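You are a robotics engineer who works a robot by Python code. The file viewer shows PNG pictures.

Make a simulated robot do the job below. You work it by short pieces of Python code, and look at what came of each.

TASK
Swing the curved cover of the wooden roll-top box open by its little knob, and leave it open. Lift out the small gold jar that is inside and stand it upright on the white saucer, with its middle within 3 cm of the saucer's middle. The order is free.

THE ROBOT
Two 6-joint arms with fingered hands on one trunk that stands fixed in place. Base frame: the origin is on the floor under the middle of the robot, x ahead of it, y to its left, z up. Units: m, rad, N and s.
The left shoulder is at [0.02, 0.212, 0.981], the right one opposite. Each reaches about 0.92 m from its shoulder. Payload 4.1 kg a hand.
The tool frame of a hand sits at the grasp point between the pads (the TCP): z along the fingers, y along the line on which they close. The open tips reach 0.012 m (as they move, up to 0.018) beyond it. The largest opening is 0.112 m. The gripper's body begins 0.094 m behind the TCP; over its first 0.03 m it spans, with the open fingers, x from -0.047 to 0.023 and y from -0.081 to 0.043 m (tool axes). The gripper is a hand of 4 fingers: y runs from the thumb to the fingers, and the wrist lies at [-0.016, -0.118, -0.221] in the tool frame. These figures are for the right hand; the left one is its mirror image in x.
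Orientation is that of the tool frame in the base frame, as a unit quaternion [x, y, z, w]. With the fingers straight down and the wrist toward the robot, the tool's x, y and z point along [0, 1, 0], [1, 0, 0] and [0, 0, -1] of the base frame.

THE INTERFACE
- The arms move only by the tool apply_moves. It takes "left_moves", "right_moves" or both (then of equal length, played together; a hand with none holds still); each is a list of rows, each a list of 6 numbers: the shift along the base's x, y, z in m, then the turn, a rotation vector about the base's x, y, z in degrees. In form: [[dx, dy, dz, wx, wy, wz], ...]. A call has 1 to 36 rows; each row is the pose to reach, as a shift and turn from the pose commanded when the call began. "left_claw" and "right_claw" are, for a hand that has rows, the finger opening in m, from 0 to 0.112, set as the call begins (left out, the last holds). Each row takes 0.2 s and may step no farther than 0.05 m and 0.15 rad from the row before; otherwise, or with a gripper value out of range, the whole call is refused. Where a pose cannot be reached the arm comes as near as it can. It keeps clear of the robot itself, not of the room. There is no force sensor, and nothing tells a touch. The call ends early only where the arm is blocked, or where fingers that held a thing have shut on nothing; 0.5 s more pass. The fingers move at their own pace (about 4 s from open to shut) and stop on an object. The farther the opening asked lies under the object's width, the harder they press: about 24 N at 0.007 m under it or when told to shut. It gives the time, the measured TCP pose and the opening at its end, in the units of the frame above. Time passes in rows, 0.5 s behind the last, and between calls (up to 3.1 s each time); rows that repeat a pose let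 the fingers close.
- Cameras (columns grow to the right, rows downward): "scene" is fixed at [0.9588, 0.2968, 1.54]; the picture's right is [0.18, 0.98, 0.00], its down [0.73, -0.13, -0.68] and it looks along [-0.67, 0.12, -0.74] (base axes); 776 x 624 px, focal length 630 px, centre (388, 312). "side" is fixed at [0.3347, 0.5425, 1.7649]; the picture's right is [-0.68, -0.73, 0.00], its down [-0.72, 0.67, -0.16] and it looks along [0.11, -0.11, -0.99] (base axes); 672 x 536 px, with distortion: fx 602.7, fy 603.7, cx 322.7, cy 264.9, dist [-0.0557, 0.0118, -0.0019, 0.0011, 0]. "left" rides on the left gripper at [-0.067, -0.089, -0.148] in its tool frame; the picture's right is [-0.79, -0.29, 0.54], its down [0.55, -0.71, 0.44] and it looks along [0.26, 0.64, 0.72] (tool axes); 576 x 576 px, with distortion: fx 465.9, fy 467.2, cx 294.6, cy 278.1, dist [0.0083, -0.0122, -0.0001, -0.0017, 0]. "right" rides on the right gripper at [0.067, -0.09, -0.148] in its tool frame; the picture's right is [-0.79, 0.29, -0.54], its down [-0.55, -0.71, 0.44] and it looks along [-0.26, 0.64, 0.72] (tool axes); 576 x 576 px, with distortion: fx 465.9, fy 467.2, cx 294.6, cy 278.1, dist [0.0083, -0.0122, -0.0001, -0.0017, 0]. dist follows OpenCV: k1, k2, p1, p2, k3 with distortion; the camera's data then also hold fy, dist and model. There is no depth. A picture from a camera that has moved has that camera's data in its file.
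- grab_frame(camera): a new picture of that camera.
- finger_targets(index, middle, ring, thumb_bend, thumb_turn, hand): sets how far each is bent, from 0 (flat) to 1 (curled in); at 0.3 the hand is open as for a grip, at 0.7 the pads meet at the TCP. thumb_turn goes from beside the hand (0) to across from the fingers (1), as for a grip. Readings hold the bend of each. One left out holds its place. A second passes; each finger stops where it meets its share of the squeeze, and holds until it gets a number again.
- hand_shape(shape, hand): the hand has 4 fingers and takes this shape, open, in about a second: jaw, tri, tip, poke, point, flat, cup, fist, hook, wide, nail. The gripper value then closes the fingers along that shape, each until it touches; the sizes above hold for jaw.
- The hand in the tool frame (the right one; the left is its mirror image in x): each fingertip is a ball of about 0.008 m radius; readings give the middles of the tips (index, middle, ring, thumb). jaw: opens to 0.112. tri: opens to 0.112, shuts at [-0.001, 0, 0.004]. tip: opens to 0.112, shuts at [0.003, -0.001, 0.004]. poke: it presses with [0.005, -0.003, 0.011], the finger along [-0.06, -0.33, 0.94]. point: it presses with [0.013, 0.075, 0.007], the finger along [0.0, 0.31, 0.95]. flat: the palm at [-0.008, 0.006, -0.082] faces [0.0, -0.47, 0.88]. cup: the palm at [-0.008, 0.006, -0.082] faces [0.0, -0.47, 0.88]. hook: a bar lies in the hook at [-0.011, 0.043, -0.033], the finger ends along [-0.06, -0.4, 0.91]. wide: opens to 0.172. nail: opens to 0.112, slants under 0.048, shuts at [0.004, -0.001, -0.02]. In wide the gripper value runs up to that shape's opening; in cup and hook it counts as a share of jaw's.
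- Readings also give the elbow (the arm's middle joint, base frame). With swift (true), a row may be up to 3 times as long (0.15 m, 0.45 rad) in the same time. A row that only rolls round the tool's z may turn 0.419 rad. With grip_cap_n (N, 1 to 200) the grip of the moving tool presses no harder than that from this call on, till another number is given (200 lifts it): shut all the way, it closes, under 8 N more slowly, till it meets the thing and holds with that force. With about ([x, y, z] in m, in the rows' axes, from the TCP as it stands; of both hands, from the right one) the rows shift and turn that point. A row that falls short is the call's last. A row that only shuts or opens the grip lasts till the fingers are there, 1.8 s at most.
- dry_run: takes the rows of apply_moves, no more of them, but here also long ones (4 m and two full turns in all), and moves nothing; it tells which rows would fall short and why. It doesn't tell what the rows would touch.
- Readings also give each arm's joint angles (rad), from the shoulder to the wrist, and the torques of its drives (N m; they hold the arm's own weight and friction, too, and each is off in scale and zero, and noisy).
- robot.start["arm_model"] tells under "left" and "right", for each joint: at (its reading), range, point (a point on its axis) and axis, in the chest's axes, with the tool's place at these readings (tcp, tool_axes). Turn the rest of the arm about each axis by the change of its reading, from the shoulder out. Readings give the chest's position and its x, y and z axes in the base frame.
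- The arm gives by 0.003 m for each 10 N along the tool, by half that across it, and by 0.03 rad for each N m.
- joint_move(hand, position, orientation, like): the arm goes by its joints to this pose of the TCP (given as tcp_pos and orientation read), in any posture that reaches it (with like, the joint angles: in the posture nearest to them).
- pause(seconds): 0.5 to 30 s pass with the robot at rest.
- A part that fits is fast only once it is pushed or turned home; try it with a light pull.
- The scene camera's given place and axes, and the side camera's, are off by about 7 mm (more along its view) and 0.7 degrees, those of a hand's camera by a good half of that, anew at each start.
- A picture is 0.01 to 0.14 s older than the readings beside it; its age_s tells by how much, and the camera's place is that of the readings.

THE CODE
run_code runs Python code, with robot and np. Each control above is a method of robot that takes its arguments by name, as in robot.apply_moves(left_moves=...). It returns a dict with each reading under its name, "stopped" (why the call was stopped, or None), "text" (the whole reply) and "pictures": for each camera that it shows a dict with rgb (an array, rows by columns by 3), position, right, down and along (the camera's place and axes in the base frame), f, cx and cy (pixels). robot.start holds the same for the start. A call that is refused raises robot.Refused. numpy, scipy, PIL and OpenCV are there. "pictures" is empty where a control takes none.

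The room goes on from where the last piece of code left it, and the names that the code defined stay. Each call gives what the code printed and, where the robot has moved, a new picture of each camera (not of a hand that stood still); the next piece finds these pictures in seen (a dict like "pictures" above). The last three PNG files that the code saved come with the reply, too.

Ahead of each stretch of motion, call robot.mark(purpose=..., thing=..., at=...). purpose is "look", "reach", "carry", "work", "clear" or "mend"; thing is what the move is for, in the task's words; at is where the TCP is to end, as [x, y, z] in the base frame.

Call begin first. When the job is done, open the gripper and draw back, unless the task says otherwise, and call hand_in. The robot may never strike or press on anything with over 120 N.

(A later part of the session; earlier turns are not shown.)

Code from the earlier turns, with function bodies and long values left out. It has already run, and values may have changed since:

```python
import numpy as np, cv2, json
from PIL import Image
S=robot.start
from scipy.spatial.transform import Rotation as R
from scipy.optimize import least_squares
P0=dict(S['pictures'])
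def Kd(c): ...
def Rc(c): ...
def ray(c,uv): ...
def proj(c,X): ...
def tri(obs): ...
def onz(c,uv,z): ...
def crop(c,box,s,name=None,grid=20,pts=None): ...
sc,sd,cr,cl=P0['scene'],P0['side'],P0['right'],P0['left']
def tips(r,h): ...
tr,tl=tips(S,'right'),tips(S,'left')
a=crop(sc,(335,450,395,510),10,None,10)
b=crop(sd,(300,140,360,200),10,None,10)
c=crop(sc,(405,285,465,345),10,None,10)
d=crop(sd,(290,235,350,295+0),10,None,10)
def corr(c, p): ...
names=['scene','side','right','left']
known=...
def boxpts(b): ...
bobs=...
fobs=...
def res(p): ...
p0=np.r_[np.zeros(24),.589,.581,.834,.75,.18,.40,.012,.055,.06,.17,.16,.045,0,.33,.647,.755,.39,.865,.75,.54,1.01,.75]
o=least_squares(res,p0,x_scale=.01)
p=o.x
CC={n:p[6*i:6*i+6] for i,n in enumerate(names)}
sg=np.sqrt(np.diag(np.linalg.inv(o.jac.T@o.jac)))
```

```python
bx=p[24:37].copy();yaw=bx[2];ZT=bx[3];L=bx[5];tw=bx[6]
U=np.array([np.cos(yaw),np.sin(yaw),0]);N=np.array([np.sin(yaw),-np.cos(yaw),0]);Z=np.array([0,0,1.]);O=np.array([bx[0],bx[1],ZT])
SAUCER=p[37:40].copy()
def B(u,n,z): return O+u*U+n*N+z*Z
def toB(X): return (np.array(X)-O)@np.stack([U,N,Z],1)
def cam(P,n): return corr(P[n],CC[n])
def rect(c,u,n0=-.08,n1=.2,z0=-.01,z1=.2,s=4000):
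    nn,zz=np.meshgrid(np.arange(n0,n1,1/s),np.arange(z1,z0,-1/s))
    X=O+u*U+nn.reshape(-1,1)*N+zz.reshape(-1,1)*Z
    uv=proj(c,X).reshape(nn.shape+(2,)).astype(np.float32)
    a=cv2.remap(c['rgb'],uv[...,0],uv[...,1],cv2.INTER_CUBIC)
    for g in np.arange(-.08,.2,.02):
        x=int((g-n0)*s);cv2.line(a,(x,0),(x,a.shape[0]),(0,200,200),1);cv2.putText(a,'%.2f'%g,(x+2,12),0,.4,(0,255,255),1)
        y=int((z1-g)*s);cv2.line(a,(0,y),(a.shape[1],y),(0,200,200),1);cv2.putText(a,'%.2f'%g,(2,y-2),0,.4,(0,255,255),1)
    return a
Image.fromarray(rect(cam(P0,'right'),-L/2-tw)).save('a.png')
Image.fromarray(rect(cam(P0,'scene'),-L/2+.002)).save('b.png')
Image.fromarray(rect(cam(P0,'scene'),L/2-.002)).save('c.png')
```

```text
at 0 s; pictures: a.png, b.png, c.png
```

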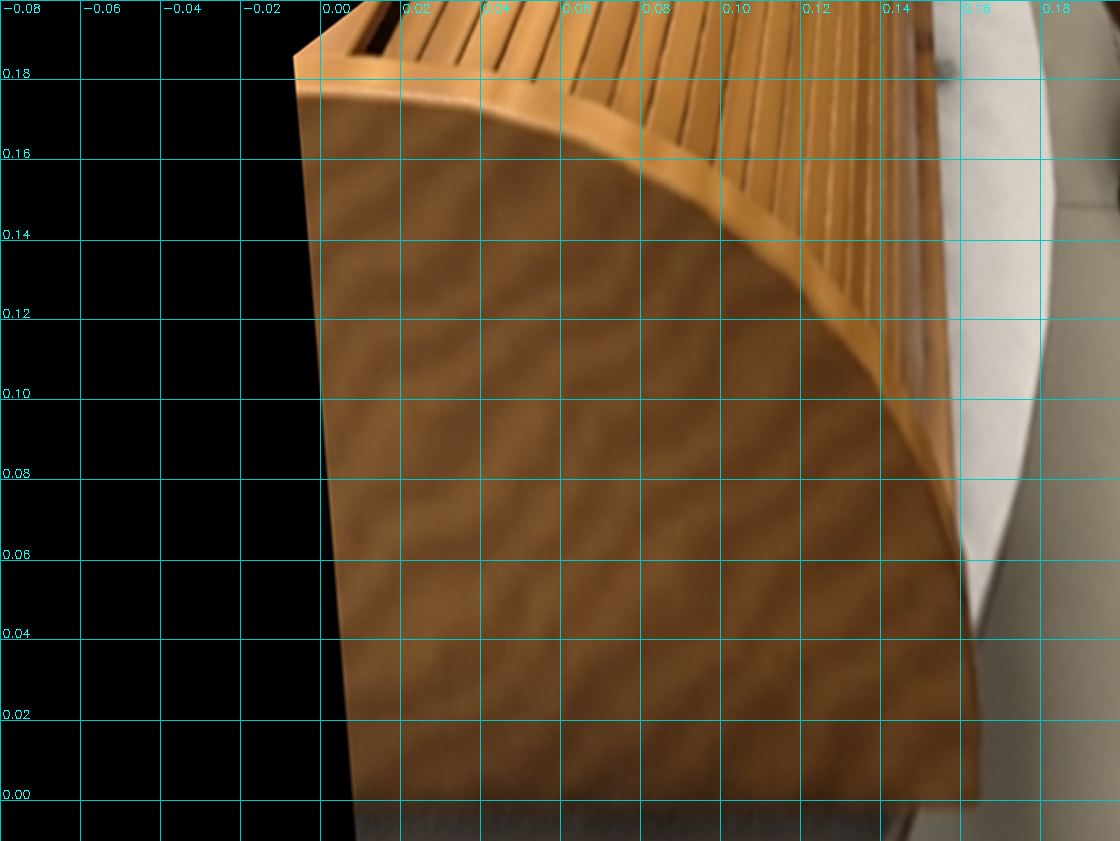

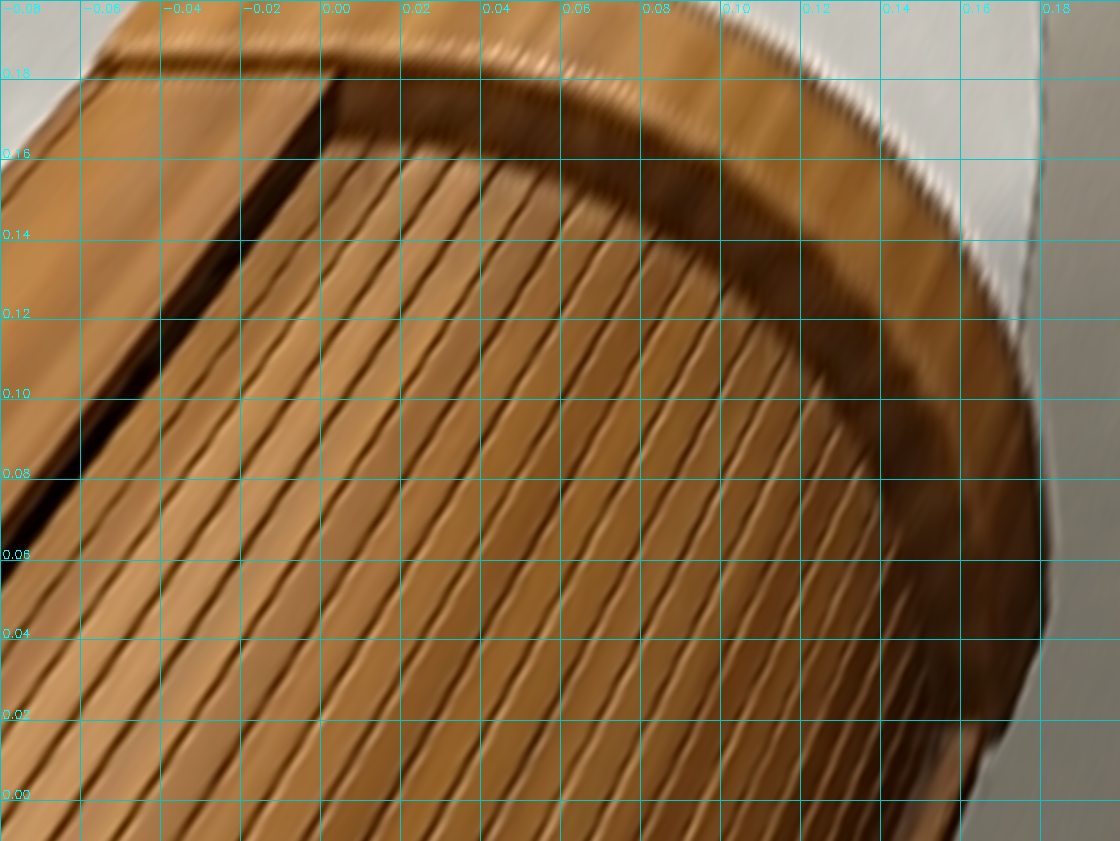

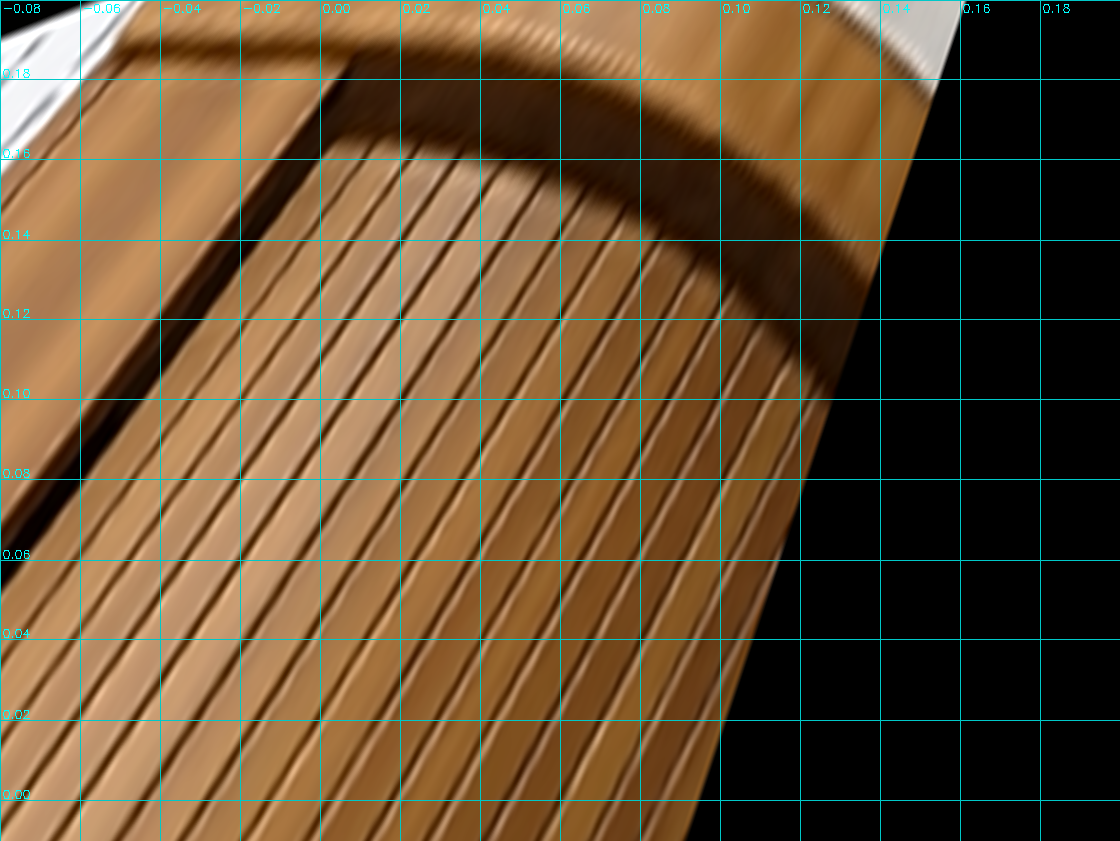

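```python
AM=S['arm_model'];CH=np.array([0,0,.981])
def fk(q,h='left',pts=False):
    m=AM[h];Rm=np.eye(3);t=np.zeros(3);P=[]
    for i in range(7):
        a=np.array(m['axis'][i]);pt=np.array(m['point'][i])
        P.append(Rm@pt+t+CH)
        if np.linalg.norm(a)<.5: continue
        Ri=R.from_rotvec(a/np.linalg.norm(a)*(q[i]-m['at'][i])).as_matrix()
        t=t+Rm@(pt-Ri@pt);Rm=Rm@Ri
    X=Rm@np.array(m['tcp'])+t+CH;T=Rm@np.array(m['tool_axes']).T
    return (X,T,np.array(P)) if pts else (X,T)
idx=[0,1,3,4,5,6]
def ik(X,T,q0,h='left'):
    rg=np.array(AM[h]['range'])[idx]
    def f(v):
        q=np.zeros(7);q[idx]=v;x,t=fk(q,h)
        return np.r_[x-X,.2*R.from_matrix(t@T.T).as_rotvec()]
    o=least_squares(f,np.clip(np.array(q0)[idx],rg[:,0]+1e-4,rg[:,1]-1e-4),bounds=(rg[:,0],rg[:,1]),max_nfev=60)
    q=np.zeros(7);q[idx]=o.x;return q,np.linalg.norm(o.fun)
q0=np.array(S['left_joint angles'])
KN=boxpts(bx)['K']
T0=np.stack([-N,U,-Z],1)
def ori(tilt,pitch=0,yw=0):
    # tilt: about the hinge axis, hand leans out to the front; pitch: about tool x, fingers point more along U; yw: about tool z
    return R.from_rotvec(U*np.radians(tilt)).as_matrix()@T0@R.from_euler('z',yw,degrees=True).as_matrix()@R.from_euler('x',-pitch,degrees=True).as_matrix()
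print(toB(O+ori(30)[:,2]),toB(O+ori(0,20)[:,2]),toB(O+ori(0,0,20)[:,1]))
for yw in (-20,0,20):
  for pitch in (0,10,20,30):
    for tilt in (0,15,30,40,50,60):
        q,e=ik(KN,ori(tilt,pitch,yw),q0)
        print(yw,pitch,tilt,round(e,4),q.round(2))
```

```text
[ 0.    -0.5   -0.866] [ 0.342   0.     -0.9397] [0.9397 0.342  0.    ]
-20 0 0 0.0 [ 0.18  1.12  0.    0.94 -1.16  0.94  1.62]
-20 0 15 0.0061 [ 0.13  1.39  0.    0.43 -1.17  1.25  1.31]
-20 0 30 0.0254 [ 0.1   1.45  0.    0.43 -1.36  1.34  1.28]
-20 0 40 0.0377 [ 0.1   1.49  0.    0.44 -1.47  1.4   1.24]
-20 0 50 0.0493 [ 0.1   1.54  0.    0.44 -1.59  1.45  1.19]
-20 0 60 0.0599 [ 0.1   1.58  0.    0.43 -1.71  1.5   1.12]
-20 10 0 0.0 [ 0.18  1.07  0.    1.18 -1.51  0.94  1.98]
-20 10 15 0.0 [ 0.13  1.25  0.    0.86 -1.46  1.18  1.67]
-20 10 30 0.0093 [ 0.1   1.5   0.    0.44 -1.51  1.35  1.34]
-20 10 40 0.0208 [ 0.1   1.54  0.    0.44 -1.62  1.4   1.29]
-20 10 50 0.0314 [ 0.11  1.58  0.    0.43 -1.73  1.44  1.22]
-20 10 60 0.0409 [ 0.12  1.62  0.    0.43 -1.84  1.48  1.14]
-20 20 0 0.0 [ 0.19  1.07  0.    1.3  -1.78  1.03  2.23]
-20 20 15 0.0 [ 0.14  1.21  0.    1.08 -1.72  1.21  1.94]
-20 20 30 0.0 [ 0.12  1.41  0.    0.75 -1.73  1.36  1.6 ]
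-20 20 40 0.0052 [ 0.11  1.59  0.    0.43 -1.78  1.4   1.34]
-20 20 50 0.0144 [ 0.12  1.63  0.    0.42 -1.88  1.44  1.25]
-20 20 60 0.0226 [ 0.14  1.67  0.    0.42 -1.99  1.47  1.16]
-20 30 0 0.0 [ 0.13  1.16  0.    0.86  1.42 -1.1  -1.23]
-20 30 15 0.0 [ 0.1   1.28  0.    0.66  1.39 -1.22 -1.52]
-20 30 30 0.0 [ 0.14  1.36  0.    0.99 -1.96  1.42  1.83]
-20 30 40 0.0 [ 0.14  1.46  0.    0.82 -2.    1.46  1.63]
-20 30 50 0.0 [ 0.15  1.61  0.    0.56 -2.06  1.47  1.38]
-20 30 60 0.0053 [ 0.17  1.71  0.    0.4  -2.14  1.45  1.2 ]
0 0 0 0.0 [ 0.24  1.    0.    1.18 -1.27  0.64  1.46]
0 0 15 0.0 [ 0.17  1.17  0.    0.84 -1.19  0.96  1.18]
0 0 30 0.0108 [ 0.12  1.41  0.    0.43 -1.23  1.21  0.91]
0 0 40 0.0236 [ 0.1   1.45  0.    0.43 -1.35  1.27  0.89]
0 0 50 0.036 [ 0.1   1.49  0.    0.44 -1.46  1.33  0.85]
0 0 60 0.0476 [ 0.1   1.53  0.    0.44 -1.57  1.38  0.8 ]
0 10 0 0.0 [ 0.28  0.94  0.    1.41 -1.84  0.64  2.  ]
0 10 15 0.0 [ 0.19  1.06  0.    1.22 -1.62  0.86  1.63]
0 10 30 0.0 [ 0.14  1.23  0.    0.92 -1.52  1.09  1.3 ]
0 10 40 0.0003 [ 0.11  1.48  0.    0.44 -1.46  1.24  0.94]
0 10 50 0.0121 [ 0.1   1.52  0.    0.44 -1.57  1.29  0.89]
0 10 60 0.0232 [ 0.1   1.56  0.    0.43 -1.67  1.34  0.82]
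0 20 0 0.0 [ 0.23  0.98  0.    1.07  1.46 -0.67 -1.42]
0 20 15 0.0 [ 0.23  1.02  0.    1.4  -1.99  0.91  1.97]
0 20 30 0.0 [ 0.17  1.14  0.    1.23 -1.86  1.07  1.64]
0 20 40 0.0 [ 0.14  1.23  0.    1.08 -1.82  1.17  1.43]
0 20 50 0.0 [ 0.13  1.35  0.    0.89 -1.8   1.26  1.22]
0 20 60 0.0 [ 0.12  1.53  0.    0.56 -1.8   1.31  0.93]
0 30 0 0.0 [ 0.19  1.01  0.    1.21  1.08 -0.82 -1.02]
0 30 15 0.0 [ 0.15  1.07  0.    1.08  1.21 -0.91 -1.4 ]
0 30 30 0.0 [ 0.12  1.15  0.    0.93  1.27 -1.02 -1.72]
0 30 40 0.0 [ 0.11  1.22  0.    0.81  1.29 -1.08 -1.93]
0 30 50 0.0 [ 0.17  1.25  0.    1.2  -2.08  1.26  1.49]
0 30 60 0.0 [ 0.16  1.33  0.    1.08 -2.07  1.32  1.29]
20 0 0 0.0 [ 0.29  0.95  0.    1.22 -1.15  0.41  1.04]
20 0 15 0.0 [ 0.2   1.09  0.    0.94 -1.05  0.75  0.79]
20 0 30 0.0055 [ 0.14  1.36  0.    0.42 -1.03  1.1   0.5 ]
20 0 40 0.0185 [ 0.12  1.4   0.    0.43 -1.16  1.17  0.5 ]
20 0 50 0.0314 [ 0.1   1.44  0.    0.43 -1.28  1.23  0.48]
20 0 60 0.0438 [ 0.09  1.48  0.    0.44 -1.39  1.29  0.45]
20 10 0 0.0 [ 0.4   0.93  0.    1.03  2.2  -0.32 -2.42]
20 10 15 0.0 [ 0.27  0.96  0.    1.33 -1.67  0.55  1.4 ]
20 10 30 0.0 [ 0.18  1.09  0.    1.09 -1.44  0.81  1.02]
20 10 40 0.0 [ 0.14  1.23  0.    0.84 -1.37  0.99  0.79]
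20 10 50 0.0044 [ 0.11  1.44  0.    0.44 -1.33  1.16  0.5 ]
20 10 60 0.0167 [ 0.1   1.49  0.    0.44 -1.44  1.22  0.46]
20 20 0 0.0 [ 0.31  0.9   0.    1.19  1.23 -0.32 -1.42]
20 20 15 0.0 [ 0.28  0.95  0.    1.04  1.64 -0.48 -2.03]
20 20 30 0.0 [ 0.23  1.05  0.    0.87  1.77 -0.71 -2.37]
20 20 40 0.0 [ 0.19  1.07  0.    1.25 -1.78  0.85  1.22]
20 20 50 0.0 [ 0.15  1.17  0.    1.09 -1.69  0.98  0.99]
20 20 60 0.0 [ 0.12  1.3   0.    0.88 -1.63  1.1   0.76]
20 30 0 0.0 [ 0.27  0.92  0.    1.41  0.56 -0.6  -0.72]
20 30 15 0.0 [ 0.23  0.94  0.    1.25  0.99 -0.55 -1.36]
20 30 30 0.0 [ 0.2   0.99  0.    1.09  1.31 -0.64 -1.89]
20 30 40 0.0 [ 0.18  1.05  0.    0.99  1.43 -0.73 -2.17]
20 30 50 0.0 [ 0.16  1.12  0.    0.87  1.5  -0.84 -2.4 ]
20 30 60 0.0 [ 0.18  1.14  0.    1.25 -1.96  1.    1.1 ]
at 0 s; pictures: none, as the robot has not moved
```

```python
robot.mark(purpose='reach',thing='little knob of the roll-top cover',at=KN.round(4).tolist())
r=robot.hand_shape(shape='tip',hand='left')
print(r['text'])
```

```text
time_s: 0.9
left_tcp_pos: [0.2034, 0.5711, 1.1359]
left_orientation: [0.402, 0.916, 0.0, 0.0]
left_width: 0.1083
left_shape: tip
left_bend: [0.31, 0.9, 0.89, 0.3, 0.97]
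left_fingertips: [[-0.0122, 0.0619, 0.0045], [0.0104, -0.0153, -0.0329], [0.0289, -0.0178, -0.0368], [-0.0004, -0.0642, 0.0021]]
left_joint angles: [0.677, -0.403, 0.0, 1.824, -0.316, 0.853, 0.073]
left_joint torques: [0.07, -7.83, 0.63, -6.12, -0.66, -1.4, -0.02]
left_elbow: [-0.0673, 0.2713, 1.3408]
right_tcp_pos: [0.4721, 0.1355, 1.0303]
right_orientation: [0.402, 0.916, 0.002, 0.0]
right_width: 0.1116
right_shape: jaw
right_bend: [0.3, 0.3, 0.3, 0.3, 0.97]
right_fingertips: [[0.0127, 0.0629, 0.004], [-0.0106, 0.0636, 0.004], [-0.0335, 0.0643, -0.0001], [0.0002, -0.064, 0.0022]]
right_joint angles: [-0.833, 0.595, 0.0, 1.642, -0.499, 0.559, 0.384]
right_joint torques: [-4.96, -13.59, -1.13, -7.72, -0.69, -0.99, 0.01]
right_elbow: [0.1792, -0.1463, 1.3137]
chest position: [0.0005, 0.0005, 0.9813]
chest axes: [[1.0, 0.0, 0.0], [0.0, 1.0, 0.0], [0.0, 0.0, 1.0]]
at 1 s; pictures: scene, left, side
```

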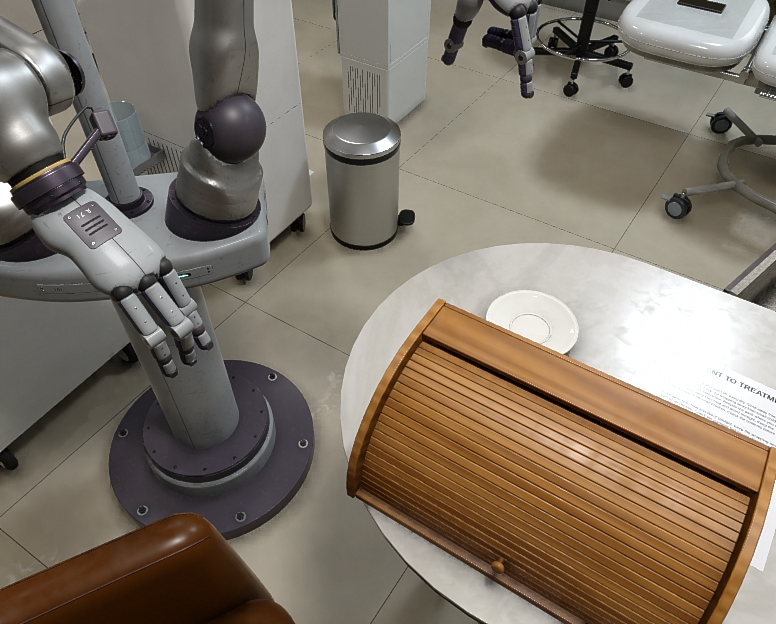

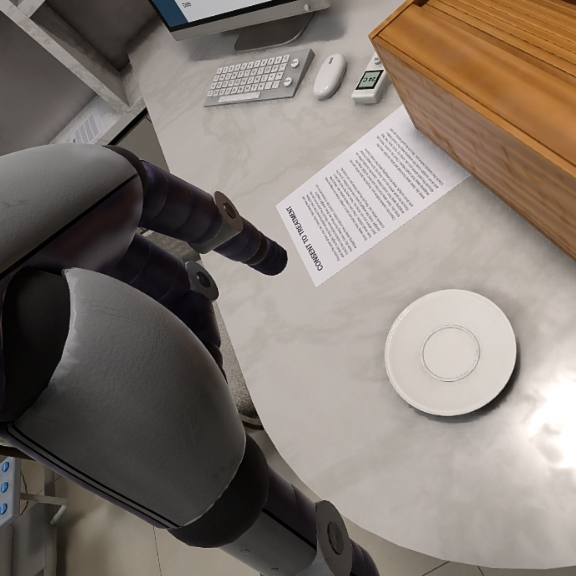

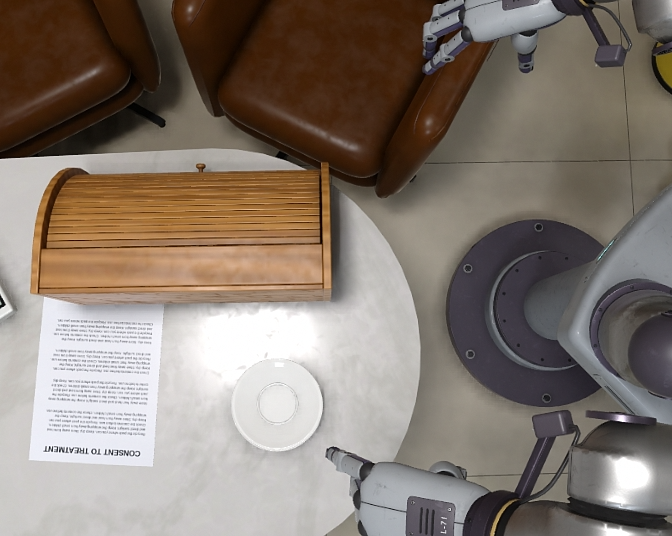

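```python
PIV=np.array([.002,.015])
def seg(a,b,r_,n=5): return [np.r_[np.array(a)*(1-s)+np.array(b)*s,r_] for s in np.linspace(0,1,n)]
def tipmodel(w=.016):
    yi=w/2+.008;xi=-.0068-.0054*(yi-.008)/.054
    m=dict(index=seg([xi,yi,.004],[-.013,.03+yi*.5,-.034],.0085),idx2=seg([-.013,.03+yi*.5,-.034],[-.012,.028,-.074],.011),
     mid=seg([.0104,-.0153,-.033],[.011,.033,-.027],.011),ring=seg([.029,-.018,-.037],[.033,.03,-.03],.0115)+seg([.033,.03,-.03],[.034,.028,-.074],.012),
     thumb=seg([0,-yi,.003],[-.002,-yi*.8-.02,-.022],.0085),th2=seg([-.002,-yi*.8-.02,-.022],[-.003,-.04,-.06],.012)+seg([-.003,-.04,-.06],[-.003,-.03,-.11],.018),
     palm=seg([.034,.025,-.08],[.034,-.03,-.14],.018))
    return {k:np.array(v) for k,v in m.items()}
def coverclear(X,T,m):
    out={}
    for k,v in m.items():
        b=toB(X+v[:,:3]@T.T)
        out[k]=round(float((np.hypot(b[:,1]-PIV[0],b[:,2]-PIV[1])-.1505-v[:,3]).min())*1000,1)
    return out
m=tipmodel();PC=np.array([-.0037,-.0005,.003])
kb=toB(KN);th0=np.arctan2(kb[2]-PIV[1],kb[1]-PIV[0]);RK=np.hypot(kb[2]-PIV[1],kb[1]-PIV[0]);print(np.degrees(th0),RK)
rad=N*np.cos(th0)+Z*np.sin(th0);tan=-N*np.sin(th0)+Z*np.cos(th0)
pl=np.array([-.0075,.033,.001]);pl/=np.linalg.norm(pl)
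qs=np.array([.14,1.3,0,1.,-1.8,1.2,1.6])
for yw in (-30,-20,-10,0):
  for pitch in (10,15,20,25,30):
    for tilt in (30,35,40,45,50,55):
        T=ori(tilt,pitch,yw);X=KN-T@PC
        q,e=ik(X,T,qs)
        if e<1e-4 and q[3]>.6:
            l=T@pl
            print(yw,pitch,tilt,q.round(2),'line rad/tan',np.degrees(np.arcsin([l@rad,l@tan])).round(0),coverclear(X,T,m))
```

```text
umb': -1.9, 'th2': 11.9, 'palm': 53.3}
-20 30 45 [ 0.14  1.5   0.    0.76 -2.03  1.49  1.53] line rad/tan [19. 20.] {'index': 8.5, 'idx2': 46.4, 'mid': 19.2, 'ring': 13.1, 'thumb': -2.4, 'th2': 11.4, 'palm': 58.0}
-20 30 50 [ 0.15  1.58  0.    0.63 -2.06  1.49  1.41] line rad/tan [21. 18.] {'index': 8.9, 'idx2': 48.0, 'mid': 20.4, 'ring': 15.5, 'thumb': -2.9, 'th2': 10.8, 'palm': 62.3}
-10 10 30 [ 0.11  1.34  0.    0.71 -1.5   1.24  1.33] line rad/tan [7. 4.] {'index': 5.1, 'idx2': 33.5, 'mid': 12.9, 'ring': 2.1, 'thumb': 0.7, 'th2': 15.7, 'palm': 39.7}
-10 15 30 [ 0.12  1.27  0.    0.94 -1.66  1.22  1.53] line rad/tan [11.  8.] {'index': 6.1, 'idx2': 35.9, 'mid': 15.1, 'ring': 4.1, 'thumb': -0.2, 'th2': 13.7, 'palm': 40.8}
-10 15 35 [ 0.11  1.34  0.    0.81 -1.65  1.27  1.41] line rad/tan [11.  7.] {'index': 6.2, 'idx2': 38.1, 'mid': 17.8, 'ring': 8.8, 'thumb': -0.4, 'th2': 14.4, 'palm': 46.8}
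-10 15 40 [ 0.11  1.45  0.    0.61 -1.65  1.32  1.25] line rad/tan [12.  6.] {'index': 6.4, 'idx2': 40.1, 'mid': 20.0, 'ring': 13.4, 'thumb': -0.6, 'th2': 15.0, 'palm': 52.4}
-10 20 30 [ 0.14  1.23  0.    1.08 -1.8   1.22  1.67] line rad/tan [14. 11.] {'index': 7.0, 'idx2': 38.0, 'mid': 14.1, 'ring': 4.8, 'thumb': -1.0, 'th2': 11.6, 'palm': 41.3}
-10 20 35 [ 0.13  1.28  0.    0.99 -1.79  1.27  1.57] line rad/tan [15. 10.] {'index': 7.3, 'idx2': 40.3, 'mid': 16.3, 'ring': 8.3, 'thumb': -1.3, 'th2': 12.1, 'palm': 47.2}
-10 20 40 [ 0.12  1.35  0.    0.89 -1.8   1.31  1.46] line rad/tan [16.  9.] {'index': 7.5, 'idx2': 42.3, 'mid': 18.4, 'ring': 11.7, 'thumb': -1.6, 'th2': 12.5, 'palm': 52.8}
-10 20 45 [ 0.12  1.42  0.    0.76 -1.8   1.35  1.34] line rad/tan [16.  7.] {'index': 7.6, 'idx2': 44.1, 'mid': 20.4, 'ring': 15.0, 'thumb': -1.8, 'th2': 12.8, 'palm': 57.9}
-10 25 30 [ 0.15  1.21  0.    1.18 -1.93  1.25  1.79] line rad/tan [17. 15.] {'index': 8.0, 'idx2': 39.9, 'mid': 12.6, 'ring': 2.9, 'thumb': -1.9, 'th2': 9.5, 'palm': 41.2}
-10 25 35 [ 0.14  1.25  0.    1.12 -1.92  1.29  1.69] line rad/tan [18. 13.] {'index': 8.3, 'idx2': 42.2, 'mid': 14.7, 'ring': 6.2, 'thumb': -2.2, 'th2': 9.8, 'palm': 47.0}
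-10 25 40 [ 0.14  1.3   0.    1.04 -1.92  1.33  1.59] line rad/tan [20. 12.] {'index': 8.6, 'idx2': 44.3, 'mid': 16.6, 'ring': 9.5, 'thumb': -2.6, 'th2': 9.9, 'palm': 52.5}
-10 25 45 [ 0.13  1.36  0.    0.96 -1.93  1.36  1.49] line rad/tan [21. 10.] {'index': 8.8, 'idx2': 46.1, 'mid': 18.4, 'ring': 12.6, 'thumb': -2.8, 'th2': 10.1, 'palm': 57.6}
-10 25 50 [ 0.13  1.41  0.    0.87 -1.94  1.39  1.38] line rad/tan [21.  8.] {'index': 9.0, 'idx2': 47.6, 'mid': 20.2, 'ring': 15.7, 'thumb': -3.1, 'th2': 10.1, 'palm': 62.3}
-10 25 55 [ 0.13  1.48  0.    0.76 -1.96  1.41  1.27] line rad/tan [22.  6.] {'index': 9.2, 'idx2': 48.8, 'mid': 21.7, 'ring': 18.6, 'thumb': -3.3, 'th2': 10.1, 'palm': 66.6}
-10 30 30 [ 0.17  1.2   0.    1.26 -2.05  1.29  1.89] line rad/tan [20. 18.] {'index': 8.9, 'idx2': 41.6, 'mid': 10.9, 'ring': 0.8, 'thumb': -2.7, 'th2': 7.3, 'palm': 40.5}
-10 30 35 [ 0.16  1.24  0.    1.21 -2.05  1.32  1.79] line rad/tan [22. 16.] {'index': 9.3, 'idx2': 43.9, 'mid': 12.8, 'ring': 3.9, 'thumb': -3.1, 'th2': 7.3, 'palm': 46.2}
-10 30 40 [ 0.16  1.28  0.    1.15 -2.05  1.36  1.69] line rad/tan [23. 14.] {'index': 9.7, 'idx2': 46.0, 'mid': 14.6, 'ring': 7.0, 'thumb': -3.5, 'th2': 7.3, 'palm': 51.6}
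-10 30 45 [ 0.15  1.32  0.    1.09 -2.05  1.38  1.6 ] line rad/tan [25. 12.] {'index': 10.0, 'idx2': 47.7, 'mid': 16.3, 'ring': 10.1, 'thumb': -3.9, 'th2': 7.3, 'palm': 56.6}
-10 30 50 [ 0.15  1.36  0.    1.02 -2.06  1.41  1.5 ] line rad/tan [26. 10.] {'index': 10.2, 'idx2': 49.2, 'mid': 17.9, 'ring': 13.0, 'thumb': -4.2, 'th2': 7.1, 'palm': 61.2}
-10 30 55 [ 0.15  1.41  0.    0.96 -2.08  1.43  1.41] line rad/tan [27.  8.] {'index': 10.4, 'idx2': 50.5, 'mid': 19.4, 'ring': 15.8, 'thumb': -4.4, 'th2': 7.0, 'palm': 65.4}
0 10 30 [ 0.13  1.21  0.    0.94 -1.52  1.09  1.3 ] line rad/tan [15. -2.] {'index': 7.4, 'idx2': 37.2, 'mid': 14.2, 'ring': 4.1, 'thumb': -1.4, 'th2': 11.2, 'palm': 40.3}
0 10 35 [ 0.12  1.3   0.    0.79 -1.5   1.16  1.18] line rad/tan [15. -3.] {'index': 7.3, 'idx2': 39.1, 'mid': 16.9, 'ring': 8.5, 'thumb': -1.4, 'th2': 12.4, 'palm': 46.2}
0 15 30 [ 0.15  1.16  0.    1.11 -1.69  1.06  1.49] line rad/tan [18.  2.] {'index': 8.3, 'idx2': 39.2, 'mid': 12.7, 'ring': 3.6, 'thumb': -2.2, 'th2': 9.0, 'palm': 40.8}
0 15 35 [ 0.14  1.21  0.    1.02 -1.67  1.13  1.38] line rad/tan [18.  0.] {'index': 8.3, 'idx2': 41.1, 'mid': 15.3, 'ring': 7.6, 'thumb': -2.3, 'th2': 10.0, 'palm': 46.8}
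0 15 40 [ 0.12  1.28  0.    0.91 -1.66  1.18  1.27] line rad/tan [18. -1.] {'index': 8.2, 'idx2': 42.8, 'mid': 17.8, 'ring': 11.5, 'thumb': -2.3, 'th2': 11.0, 'palm': 52.4}
0 15 45 [ 0.11  1.36  0.    0.77 -1.65  1.24  1.14] line rad/tan [18. -3.] {'index': 8.1, 'idx2': 44.2, 'mid': 20.2, 'ring': 15.3, 'thumb': -2.2, 'th2': 11.9, 'palm': 57.6}
0 20 30 [ 0.17  1.12  0.    1.24 -1.86  1.07  1.64] line rad/tan [21.  5.] {'index': 9.2, 'idx2': 40.8, 'mid': 11.0, 'ring': 1.5, 'thumb': -3.1, 'th2': 6.6, 'palm': 40.8}
0 20 35 [ 0.15  1.17  0.    1.17 -1.83  1.12  1.54] line rad/tan [22.  4.] {'index': 9.3, 'idx2': 42.9, 'mid': 13.5, 'ring': 5.4, 'thumb': -3.2, 'th2': 7.5, 'palm': 46.7}
0 20 40 [ 0.14  1.22  0.    1.09 -1.81  1.17  1.44] line rad/tan [22.  2.] {'index': 9.3, 'idx2': 44.6, 'mid': 15.9, 'ring': 9.2, 'thumb': -3.3, 'th2': 8.3, 'palm': 52.3}
0 20 45 [ 0.13  1.28  0.    1.   -1.8   1.22  1.33] line rad/tan [22. -0.] {'index': 9.3, 'idx2': 46.1, 'mid': 18.2, 'ring': 12.9, 'thumb': -3.3, 'th2': 9.1, 'palm': 57.6}
0 20 50 [ 0.12  1.34  0.    0.9  -1.8   1.26  1.22] line rad/tan [22. -2.] {'index': 9.2, 'idx2': 47.4, 'mid': 20.4, 'ring': 16.5, 'thumb': -3.3, 'th2': 9.7, 'palm': 62.5}
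0 20 55 [ 0.12  1.41  0.    0.78 -1.8   1.3   1.1 ] line rad/tan [22. -4.] {'index': 9.1, 'idx2': 48.3, 'mid': 22.4, 'ring': 19.9, 'thumb': -3.2, 'th2': 10.3, 'palm': 66.9}
0 25 30 [ 0.19  1.11  0.    1.34 -2.01  1.1   1.78] line rad/tan [25.  9.] {'index': 10.1, 'idx2': 42.2, 'mid': 9.2, 'ring': -0.7, 'thumb': -3.8, 'th2': 4.3, 'palm': 40.1}
0 25 35 [ 0.17  1.14  0.    1.28 -1.98  1.14  1.67] line rad/tan [25.  7.] {'index': 10.2, 'idx2': 44.3, 'mid': 11.6, 'ring': 3.0, 'thumb': -4.1, 'th2': 5.0, 'palm': 46.1}
0 25 40 [ 0.16  1.18  0.    1.22 -1.96  1.18  1.57] line rad/tan [26.  5.] {'index': 10.3, 'idx2': 46.2, 'mid': 13.9, 'ring': 6.7, 'thumb': -4.2, 'th2': 5.6, 'palm': 51.7}
0 25 45 [ 0.15  1.23  0.    1.15 -1.95  1.22  1.47] line rad/tan [26.  2.] {'index': 10.4, 'idx2': 47.8, 'mid': 16.1, 'ring': 10.4, 'thumb': -4.3, 'th2': 6.2, 'palm': 56.9}
0 25 50 [ 0.14  1.27  0.    1.08 -1.94  1.26  1.37] line rad/tan [26.  0.] {'index': 10.4, 'idx2': 49.1, 'mid': 18.1, 'ring': 13.9, 'thumb': -4.4, 'th2': 6.7, 'palm': 61.8}
0 25 55 [ 0.14  1.32  0.    1.   -1.94  1.29  1.27] line rad/tan [26. -2.] {'index': 10.3, 'idx2': 50.1, 'mid': 20.1, 'ring': 17.2, 'thumb': -4.3, 'th2': 7.2, 'palm': 66.2}
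0 30 30 [ 0.21  1.1   0.    1.41 -2.15  1.14  1.89] line rad/tan [28. 12.] {'index': 10.9, 'idx2': 43.3, 'mid': 7.2, 'ring': -3.1, 'thumb': -4.6, 'th2': 2.0, 'palm': 38.9}
0 30 35 [ 0.2   1.13  0.    1.36 -2.13  1.17  1.78] line rad/tan [29. 10.] {'index': 11.2, 'idx2': 45.5, 'mid': 9.5, 'ring': 0.5, 'thumb': -4.9, 'th2': 2.4, 'palm': 44.8}
0 30 40 [ 0.19  1.16  0.    1.31 -2.1   1.2   1.68] line rad/tan [30.  7.] {'index': 11.3, 'idx2': 47.4, 'mid': 11.7, 'ring': 4.1, 'thumb': -5.1, 'th2': 2.8, 'palm': 50.4}
0 30 45 [ 0.18  1.2   0.    1.26 -2.09  1.24  1.59] line rad/tan [30.  5.] {'index': 11.5, 'idx2': 49.1, 'mid': 13.7, 'ring': 7.6, 'thumb': -5.3, 'th2': 3.2, 'palm': 55.6}
0 30 50 [ 0.17  1.24  0.    1.21 -2.08  1.27  1.49] line rad/tan [31.  2.] {'index': 11.5, 'idx2': 50.4, 'mid': 15.7, 'ring': 11.0, 'thumb': -5.4, 'th2': 3.6, 'palm': 60.4}
0 30 55 [ 0.16  1.27  0.    1.15 -2.07  1.29  1.39] line rad/tan [31. -0.] {'index': 11.5, 'idx2': 51.4, 'mid': 17.6, 'ring': 14.3, 'thumb': -5.4, 'th2': 4.0, 'palm': 64.9}
at 1 s; pictures: none, as the robot has not moved
```

```python
def grasp_ori(phi,psi,rho=0):
    phi,psi,rho=np.radians([phi,psi,rho])
    l=(U*np.cos(phi)+tan*np.sin(phi));dn=U*np.sin(phi)-tan*np.cos(phi)
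    l2=l*np.cos(rho)+rad*np.sin(rho);r2=rad*np.cos(rho)-l*np.sin(rho)
    zz=dn*np.cos(psi)-r2*np.sin(psi)
    W=np.stack([np.cross(l2,zz),l2,zz],1)
    zt=np.array([0,0,1.]);zt=zt-pl*(pl@zt);zt/=np.linalg.norm(zt)
    return W@np.stack([np.cross(pl,zt),pl,zt],1).T
for rho in (0,6):
 for phi in (0,15,30,45,60,75,90):
  for psi in (30,35,40,45,50,55,60):
        T=grasp_ori(phi,psi,rho);X=KN-T@PC
        q,e=ik(X,T,qs+np.array([0,0,0,0,-phi/100,0,0]))
        if e<1e-4 and q[3]>.5:
            c=coverclear(X,T,m)
            print(rho,phi,psi,q.round(2),c['mid'],c['ring'],c['thumb'],c['palm'],'wrist',toB(fk(q,pts=True)[2][5]).round(3))
```

```text
0 15 30 [ 0.13  1.21  0.    1.02 -1.62  1.2   1.82] 3.2 -10.4 2.8 23.2 wrist [-0.17   0.251  0.209]
0 15 35 [ 0.12  1.3   0.    0.85 -1.59  1.28  1.69] 6.4 -5.7 2.8 30.0 wrist [-0.168  0.269  0.201]
0 30 30 [ 0.14  1.24  0.    1.15 -1.86  1.35  2.18] 4.0 -10.5 3.0 20.4 wrist [-0.203  0.259  0.16 ]
0 30 35 [ 0.13  1.32  0.    0.99 -1.82  1.4   2.05] 7.2 -5.8 3.0 27.3 wrist [-0.198  0.277  0.154]
0 30 40 [ 0.11  1.43  0.    0.77 -1.79  1.46  1.88] 10.3 -1.2 2.9 34.0 wrist [-0.192  0.293  0.146]
0 45 30 [ 0.16  1.35  0.    1.11 -2.03  1.54  2.4 ] 4.0 -11.8 3.2 15.1 wrist [-0.222  0.269  0.105]
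0 45 35 [ 0.14  1.43  0.    0.93 -1.98  1.57  2.26] 7.2 -7.2 3.2 22.4 wrist [-0.214  0.286  0.1  ]
0 45 40 [ 0.13  1.57  0.    0.62 -1.96  1.58  2.05] 10.3 -2.6 3.1 29.4 wrist [-0.206  0.302  0.094]
0 60 30 [ 0.19  1.52  0.    0.9  -2.16  1.7   2.5 ] 3.1 -14.0 3.4 8.7 wrist [-0.226  0.279  0.047]
0 60 35 [ 0.17  1.67  0.    0.55 -2.13  1.66  2.28] 6.3 -9.5 3.4 16.3 wrist [-0.216  0.295  0.044]
6 0 30 [ 0.14  1.21  0.    0.86 -1.36  1.08  1.37] 4.6 -9.6 1.1 24.3 wrist [-0.137  0.231  0.245]
6 0 35 [ 0.12  1.3   0.    0.69 -1.35  1.17  1.26] 7.8 -4.8 1.1 31.0 wrist [-0.139  0.248  0.237]
6 15 30 [ 0.15  1.15  0.    1.17 -1.74  1.14  1.89] 6.1 -8.1 1.2 24.4 wrist [-0.181  0.238  0.203]
6 15 35 [ 0.13  1.22  0.    1.05 -1.71  1.22  1.78] 9.2 -3.5 1.2 31.1 wrist [-0.18   0.255  0.195]
6 15 40 [ 0.12  1.3   0.    0.91 -1.69  1.29  1.67] 12.4 1.1 1.1 37.4 wrist [-0.179  0.272  0.186]
6 15 45 [ 0.11  1.42  0.    0.69 -1.68  1.35  1.51] 15.4 5.7 1.1 43.5 wrist [-0.176  0.288  0.175]
6 30 30 [ 0.16  1.21  0.    1.25 -1.98  1.33  2.21] 6.9 -8.0 1.3 21.5 wrist [-0.213  0.247  0.152]
6 30 35 [ 0.14  1.27  0.    1.13 -1.93  1.39  2.09] 10.0 -3.4 1.3 28.3 wrist [-0.209  0.264  0.145]
6 30 40 [ 0.13  1.35  0.    0.98 -1.9   1.44  1.97] 13.0 1.1 1.3 34.7 wrist [-0.204  0.281  0.136]
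6 30 45 [ 0.12  1.47  0.    0.76 -1.88  1.48  1.81] 16.0 5.6 1.3 41.0 wrist [-0.199  0.296  0.126]
6 45 30 [ 0.18  1.32  0.    1.2  -2.13  1.55  2.4 ] 6.4 -9.1 1.5 16.3 wrist [-0.23   0.257  0.095]
6 45 35 [ 0.16  1.4   0.    1.05 -2.08  1.58  2.28] 9.4 -4.7 1.5 23.2 wrist [-0.224  0.274  0.089]
6 45 40 [ 0.15  1.49  0.    0.85 -2.05  1.61  2.13] 12.4 -0.2 1.5 30.0 wrist [-0.216  0.29   0.082]
6 60 30 [ 0.21  1.5   0.    0.97 -2.25  1.73  2.48] 5.3 -11.3 1.7 9.9 wrist [-0.232  0.267  0.035]
6 60 35 [ 0.2   1.61  0.    0.74 -2.22  1.71  2.32] 8.4 -7.0 1.7 17.2 wrist [-0.223  0.284  0.031]
at 1 s; pictures: none, as the robot has not moved
```

```python
P1=dict(seen);r1=r
T1=R.from_quat(r['left_orientation']).as_matrix();X1=np.array(r['left_tcp_pos'])
pts=np.array([[-.0122,.0619,.0045],[.0104,-.0153,-.0329],[.0289,-.0178,-.0368],[.011,.033,-.027],[.033,.03,-.03],[.034,.028,-.074],[-.012,.028,-.074]])@T1.T+X1
c=cam(P1,'scene');crop(c,(430,0,560,110),8,'a.png',10,proj(c,pts))
c=cam(P1,'side');crop(c,(310,436,440,536),8,'b.png',10,proj(c,pts))
c=cam(P1,'left');crop(c,(80,130,320,400),4,'c.png',20,proj(c,pts))
```

```text
at 1 s; pictures: a.png, b.png, c.png
```

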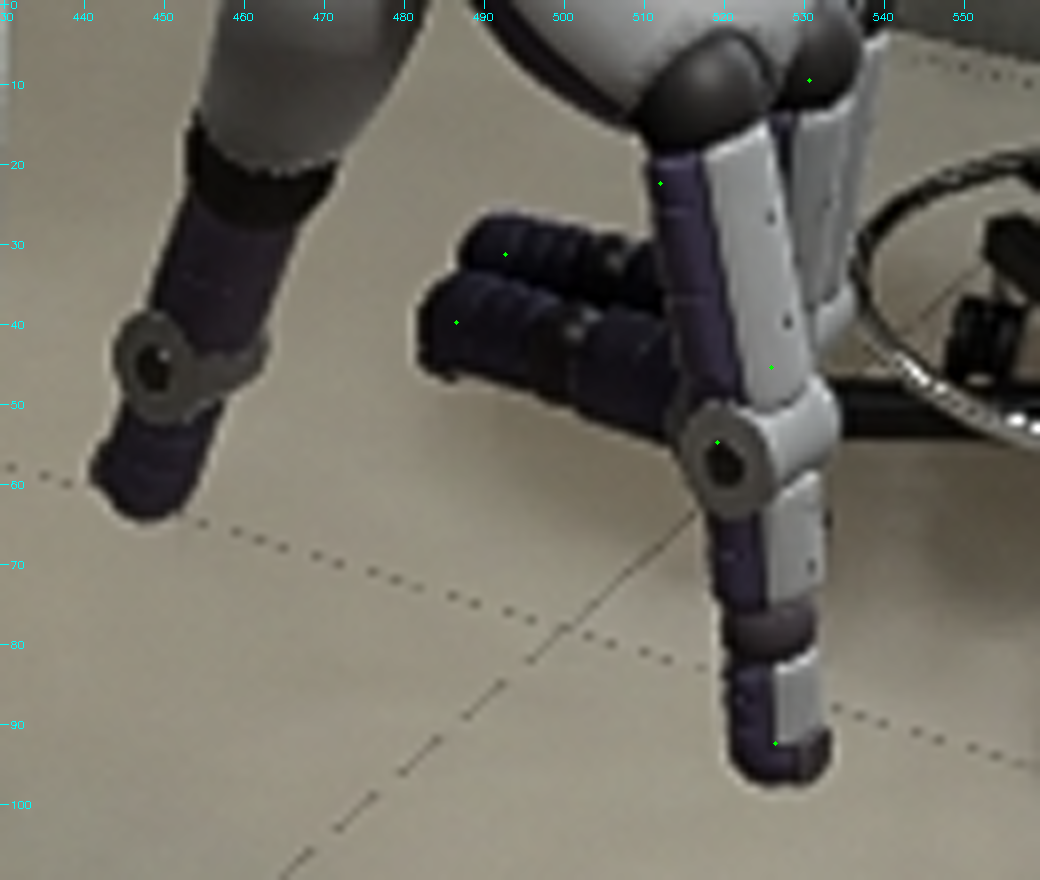

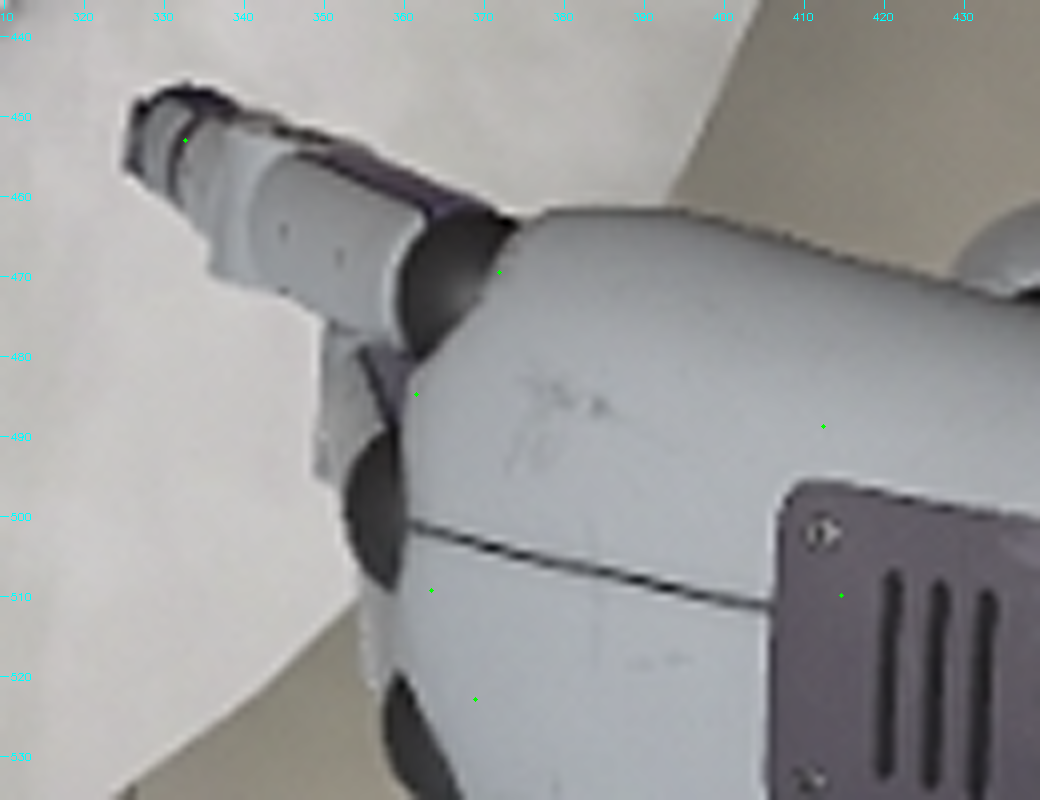

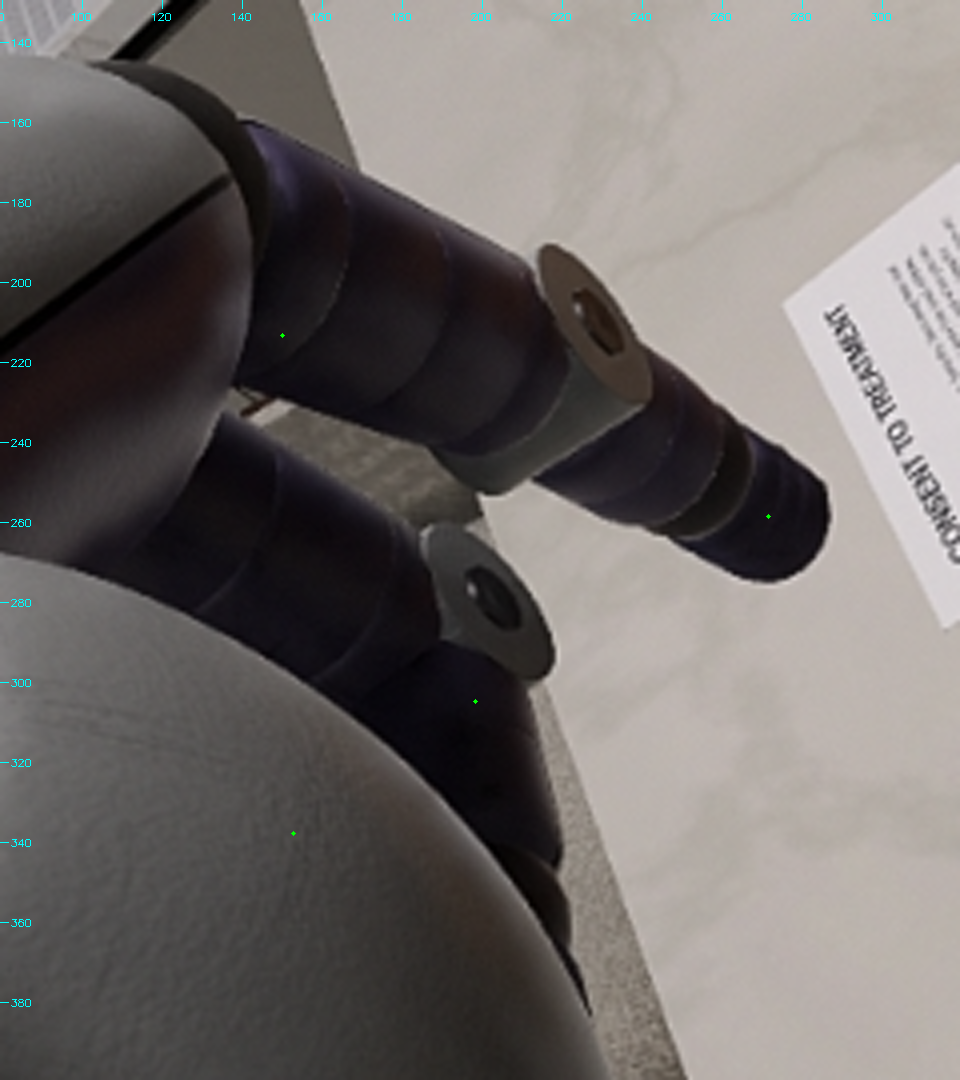

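```python
toT=lambda X,X1=X1,T1=T1:(X-X1)@T1
cs,cd,cL=cam(P1,'scene'),cam(P1,'side'),cam(P1,'left')
print('idx pip hub',toT(tri([(cs,(520,57.3)),(cL,(229,210))])[0]))
print('thumb ip hub',toT(tri([(cs,(448.7,45.7)),(cL,(334.5,535))])[0]))
print('idx mcp',toT(tri([(cs,(517.7,10.5)),(cd,(370,472))])[0]))
o_,v_=ray(cL,(203,279));o_=toT(o_);v_=v_@T1
for x in(-.002,0,.002): print('mid pip hub',o_+v_*(x-o_[0])/v_[0])
```

```text
idx pip hub [-0.0213  0.0497 -0.0412]
thumb ip hub [-0.0104 -0.0594 -0.0202]
idx mcp [-0.012   0.0318 -0.0889]
mid pip hub [-0.002   0.0295 -0.0394]
mid pip hub [ 0.      0.0329 -0.0364]
mid pip hub [ 0.002   0.0363 -0.0334]
at 1 s; pictures: none, as the robot has not moved
```

```python
def tipmodel(w=.016):
    yi=w/2+.008;xi=-.0068-.0054*(yi-.008)/.054;yp=.028+.022*(yi-.008)/.054
    m=dict(index=seg([xi,yi,.004],[-.011,yp,-.04],.0085),idx2=seg([-.011,yp,-.04],[-.012,.032,-.087],.012),
     mid=seg([.0104,-.0153,-.033],[.0105,.033,-.037],.011),ring=seg([.029,-.018,-.037],[.032,.031,-.041],.010)+seg([.032,.031,-.041],[.034,.032,-.087],.013),
     thumb=seg([0,-yi,.003],[-.001,-yi*.8-.008,-.022],.009),th2=seg([-.001,-yi*.8-.008,-.022],[-.003,-.035,-.06],.012)+seg([-.003,-.035,-.06],[-.003,-.03,-.11],.018),
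     palm=seg([.034,.025,-.095],[.034,-.03,-.14],.018))
    return {k:np.array(v) for k,v in m.items()}
m=tipmodel()
for rho,phi,psi in [(0,20,35),(2,20,37),(2,15,37),(3,25,38),(3,10,37),(4,20,40)]:
    T=grasp_ori(phi,psi,rho);X=KN-T@PC;q,e=ik(X,T,qs);print(rho,phi,psi,q.round(2),round(e,4),coverclear(X,T,m))
TG=grasp_ori(20,37,2);XG=KN-TG@PC
AX=B(0,*PIV)
def swing(X,T,d): 
    Rm=R.from_rotvec(-U*np.radians(d)).as_matrix();return AX+Rm@(X-AX),Rm@T
for back in (0,.5):
  q=qs
  for d in range(0,81,10):
    K_,T=swing(KN,TG,d);T=T@R.from_rotvec(pl*np.radians(d*back)).as_matrix();X=K_-T@PC
    q,e=ik(X,T,q);print(d,toB(K_).round(3),q.round(2),round(e,4),coverclear(X,T,m)['ring'],toB(fk(q,pts=True)[2][5]).round(3))
```

```text
0 20 35 [ 0.12  1.3   0.    0.92 -1.68  1.31  1.83] 0.0 {'index': 3.1, 'idx2': 30.1, 'mid': 14.1, 'ring': 2.9, 'thumb': 2.4, 'th2': 15.5, 'palm': 42.4}
2 20 37 [ 0.12  1.31  0.    0.92 -1.7   1.32  1.8 ] 0.0 {'index': 3.7, 'idx2': 32.1, 'mid': 14.9, 'ring': 5.7, 'thumb': 1.8, 'th2': 15.4, 'palm': 45.5}
2 15 37 [ 0.12  1.31  0.    0.85 -1.62  1.28  1.67] 0.0 {'index': 3.6, 'idx2': 31.8, 'mid': 15.3, 'ring': 5.6, 'thumb': 1.8, 'th2': 15.5, 'palm': 46.3}
3 25 38 [ 0.12  1.32  0.    0.95 -1.79  1.38  1.9 ] 0.0 {'index': 4.0, 'idx2': 33.4, 'mid': 14.8, 'ring': 5.7, 'thumb': 1.6, 'th2': 15.2, 'palm': 45.8}
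3 10 37 [ 0.12  1.31  0.    0.8  -1.54  1.25  1.53] 0.0 {'index': 3.9, 'idx2': 31.9, 'mid': 15.4, 'ring': 5.7, 'thumb': 1.4, 'th2': 15.3, 'palm': 46.9}
4 20 40 [ 0.12  1.34  0.    0.88 -1.73  1.35  1.75] 0.0 {'index': 4.2, 'idx2': 34.5, 'mid': 15.9, 'ring': 7.7, 'thumb': 1.2, 'th2': 15.5, 'palm': 49.8}
0 [-0.     0.162  0.042] [ 0.12  1.31  0.    0.92 -1.7   1.32  1.8 ] 0.0 5.7 [-0.182  0.274  0.18 ]
10 [-0.     0.155  0.07 ] [ 0.13  1.12  0.    1.16 -1.69  1.22  1.99] 0.0 5.7 [-0.182  0.241  0.225]
20 [-0.     0.143  0.095] [ 0.16  0.97  0.    1.35 -1.71  1.09  2.15] 0.0 5.7 [-0.182  0.201  0.263]
30 [-0.     0.127  0.119] [ 0.21  0.83  0.    1.5  -1.75  0.95  2.31] 0.0 5.7 [-0.182  0.155  0.294]
40 [-0.     0.107  0.139] [ 0.28  0.7   0.    1.63 -1.84  0.79  2.49] 0.0 5.7 [-0.182  0.104  0.316]
50 [-0.     0.084  0.155] [ 0.37  0.6   0.    1.73 -1.99  0.63  2.7 ] 0.0 5.7 [-0.182  0.05   0.329]
60 [-0.     0.058  0.167] [ 0.49  0.52  0.    1.79 -2.25  0.45  3.  ] 0.0005 5.7 [-0.181 -0.005  0.334]
70 [-0.     0.031  0.175] [ 0.57  0.48  0.    1.77 -2.2   0.26  3.  ] 0.0212 5.7 [-0.165 -0.048  0.351]
80 [-0.     0.003  0.177] [ 0.66  0.45  0.    1.73 -2.13  0.07  3.  ] 0.0405 5.7 [-0.147 -0.097  0.359]
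0 [-0.     0.162  0.042] [ 0.12  1.31  0.    0.92 -1.7   1.32  1.8 ] 0.0 5.7 [-0.182  0.274  0.18 ]
10 [-0.     0.155  0.07 ] [ 0.11  1.2   0.    1.03 -1.66  1.29  1.87] 0.0 10.1 [-0.178  0.259  0.219]
20 [-0.     0.143  0.095] [ 0.12  1.09  0.    1.13 -1.61  1.25  1.93] 0.0 14.1 [-0.174  0.238  0.255]
30 [-0.     0.127  0.119] [ 0.13  0.99  0.    1.22 -1.57  1.2   1.97] 0.0 17.9 [-0.169  0.211  0.289]
40 [-0.     0.107  0.139] [ 0.15  0.88  0.    1.31 -1.52  1.13  2.01] 0.0 21.5 [-0.164  0.178  0.32 ]
50 [-0.     0.084  0.155] [ 0.19  0.79  0.    1.38 -1.48  1.05  2.03] 0.0 25.0 [-0.158  0.141  0.346]
60 [-0.     0.058  0.167] [ 0.23  0.7   0.    1.45 -1.43  0.96  2.03] 0.0 28.3 [-0.153  0.1    0.366]
70 [-0.     0.031  0.175] [ 0.29  0.62  0.    1.51 -1.38  0.86  2.02] 0.0 31.4 [-0.146  0.056  0.381]
80 [-0.     0.003  0.177] [ 0.35  0.55  0.    1.56 -1.32  0.74  1.98] 0.0 34.3 [-0.14   0.009  0.389]
at 1 s; pictures: none, as the robot has not moved
```

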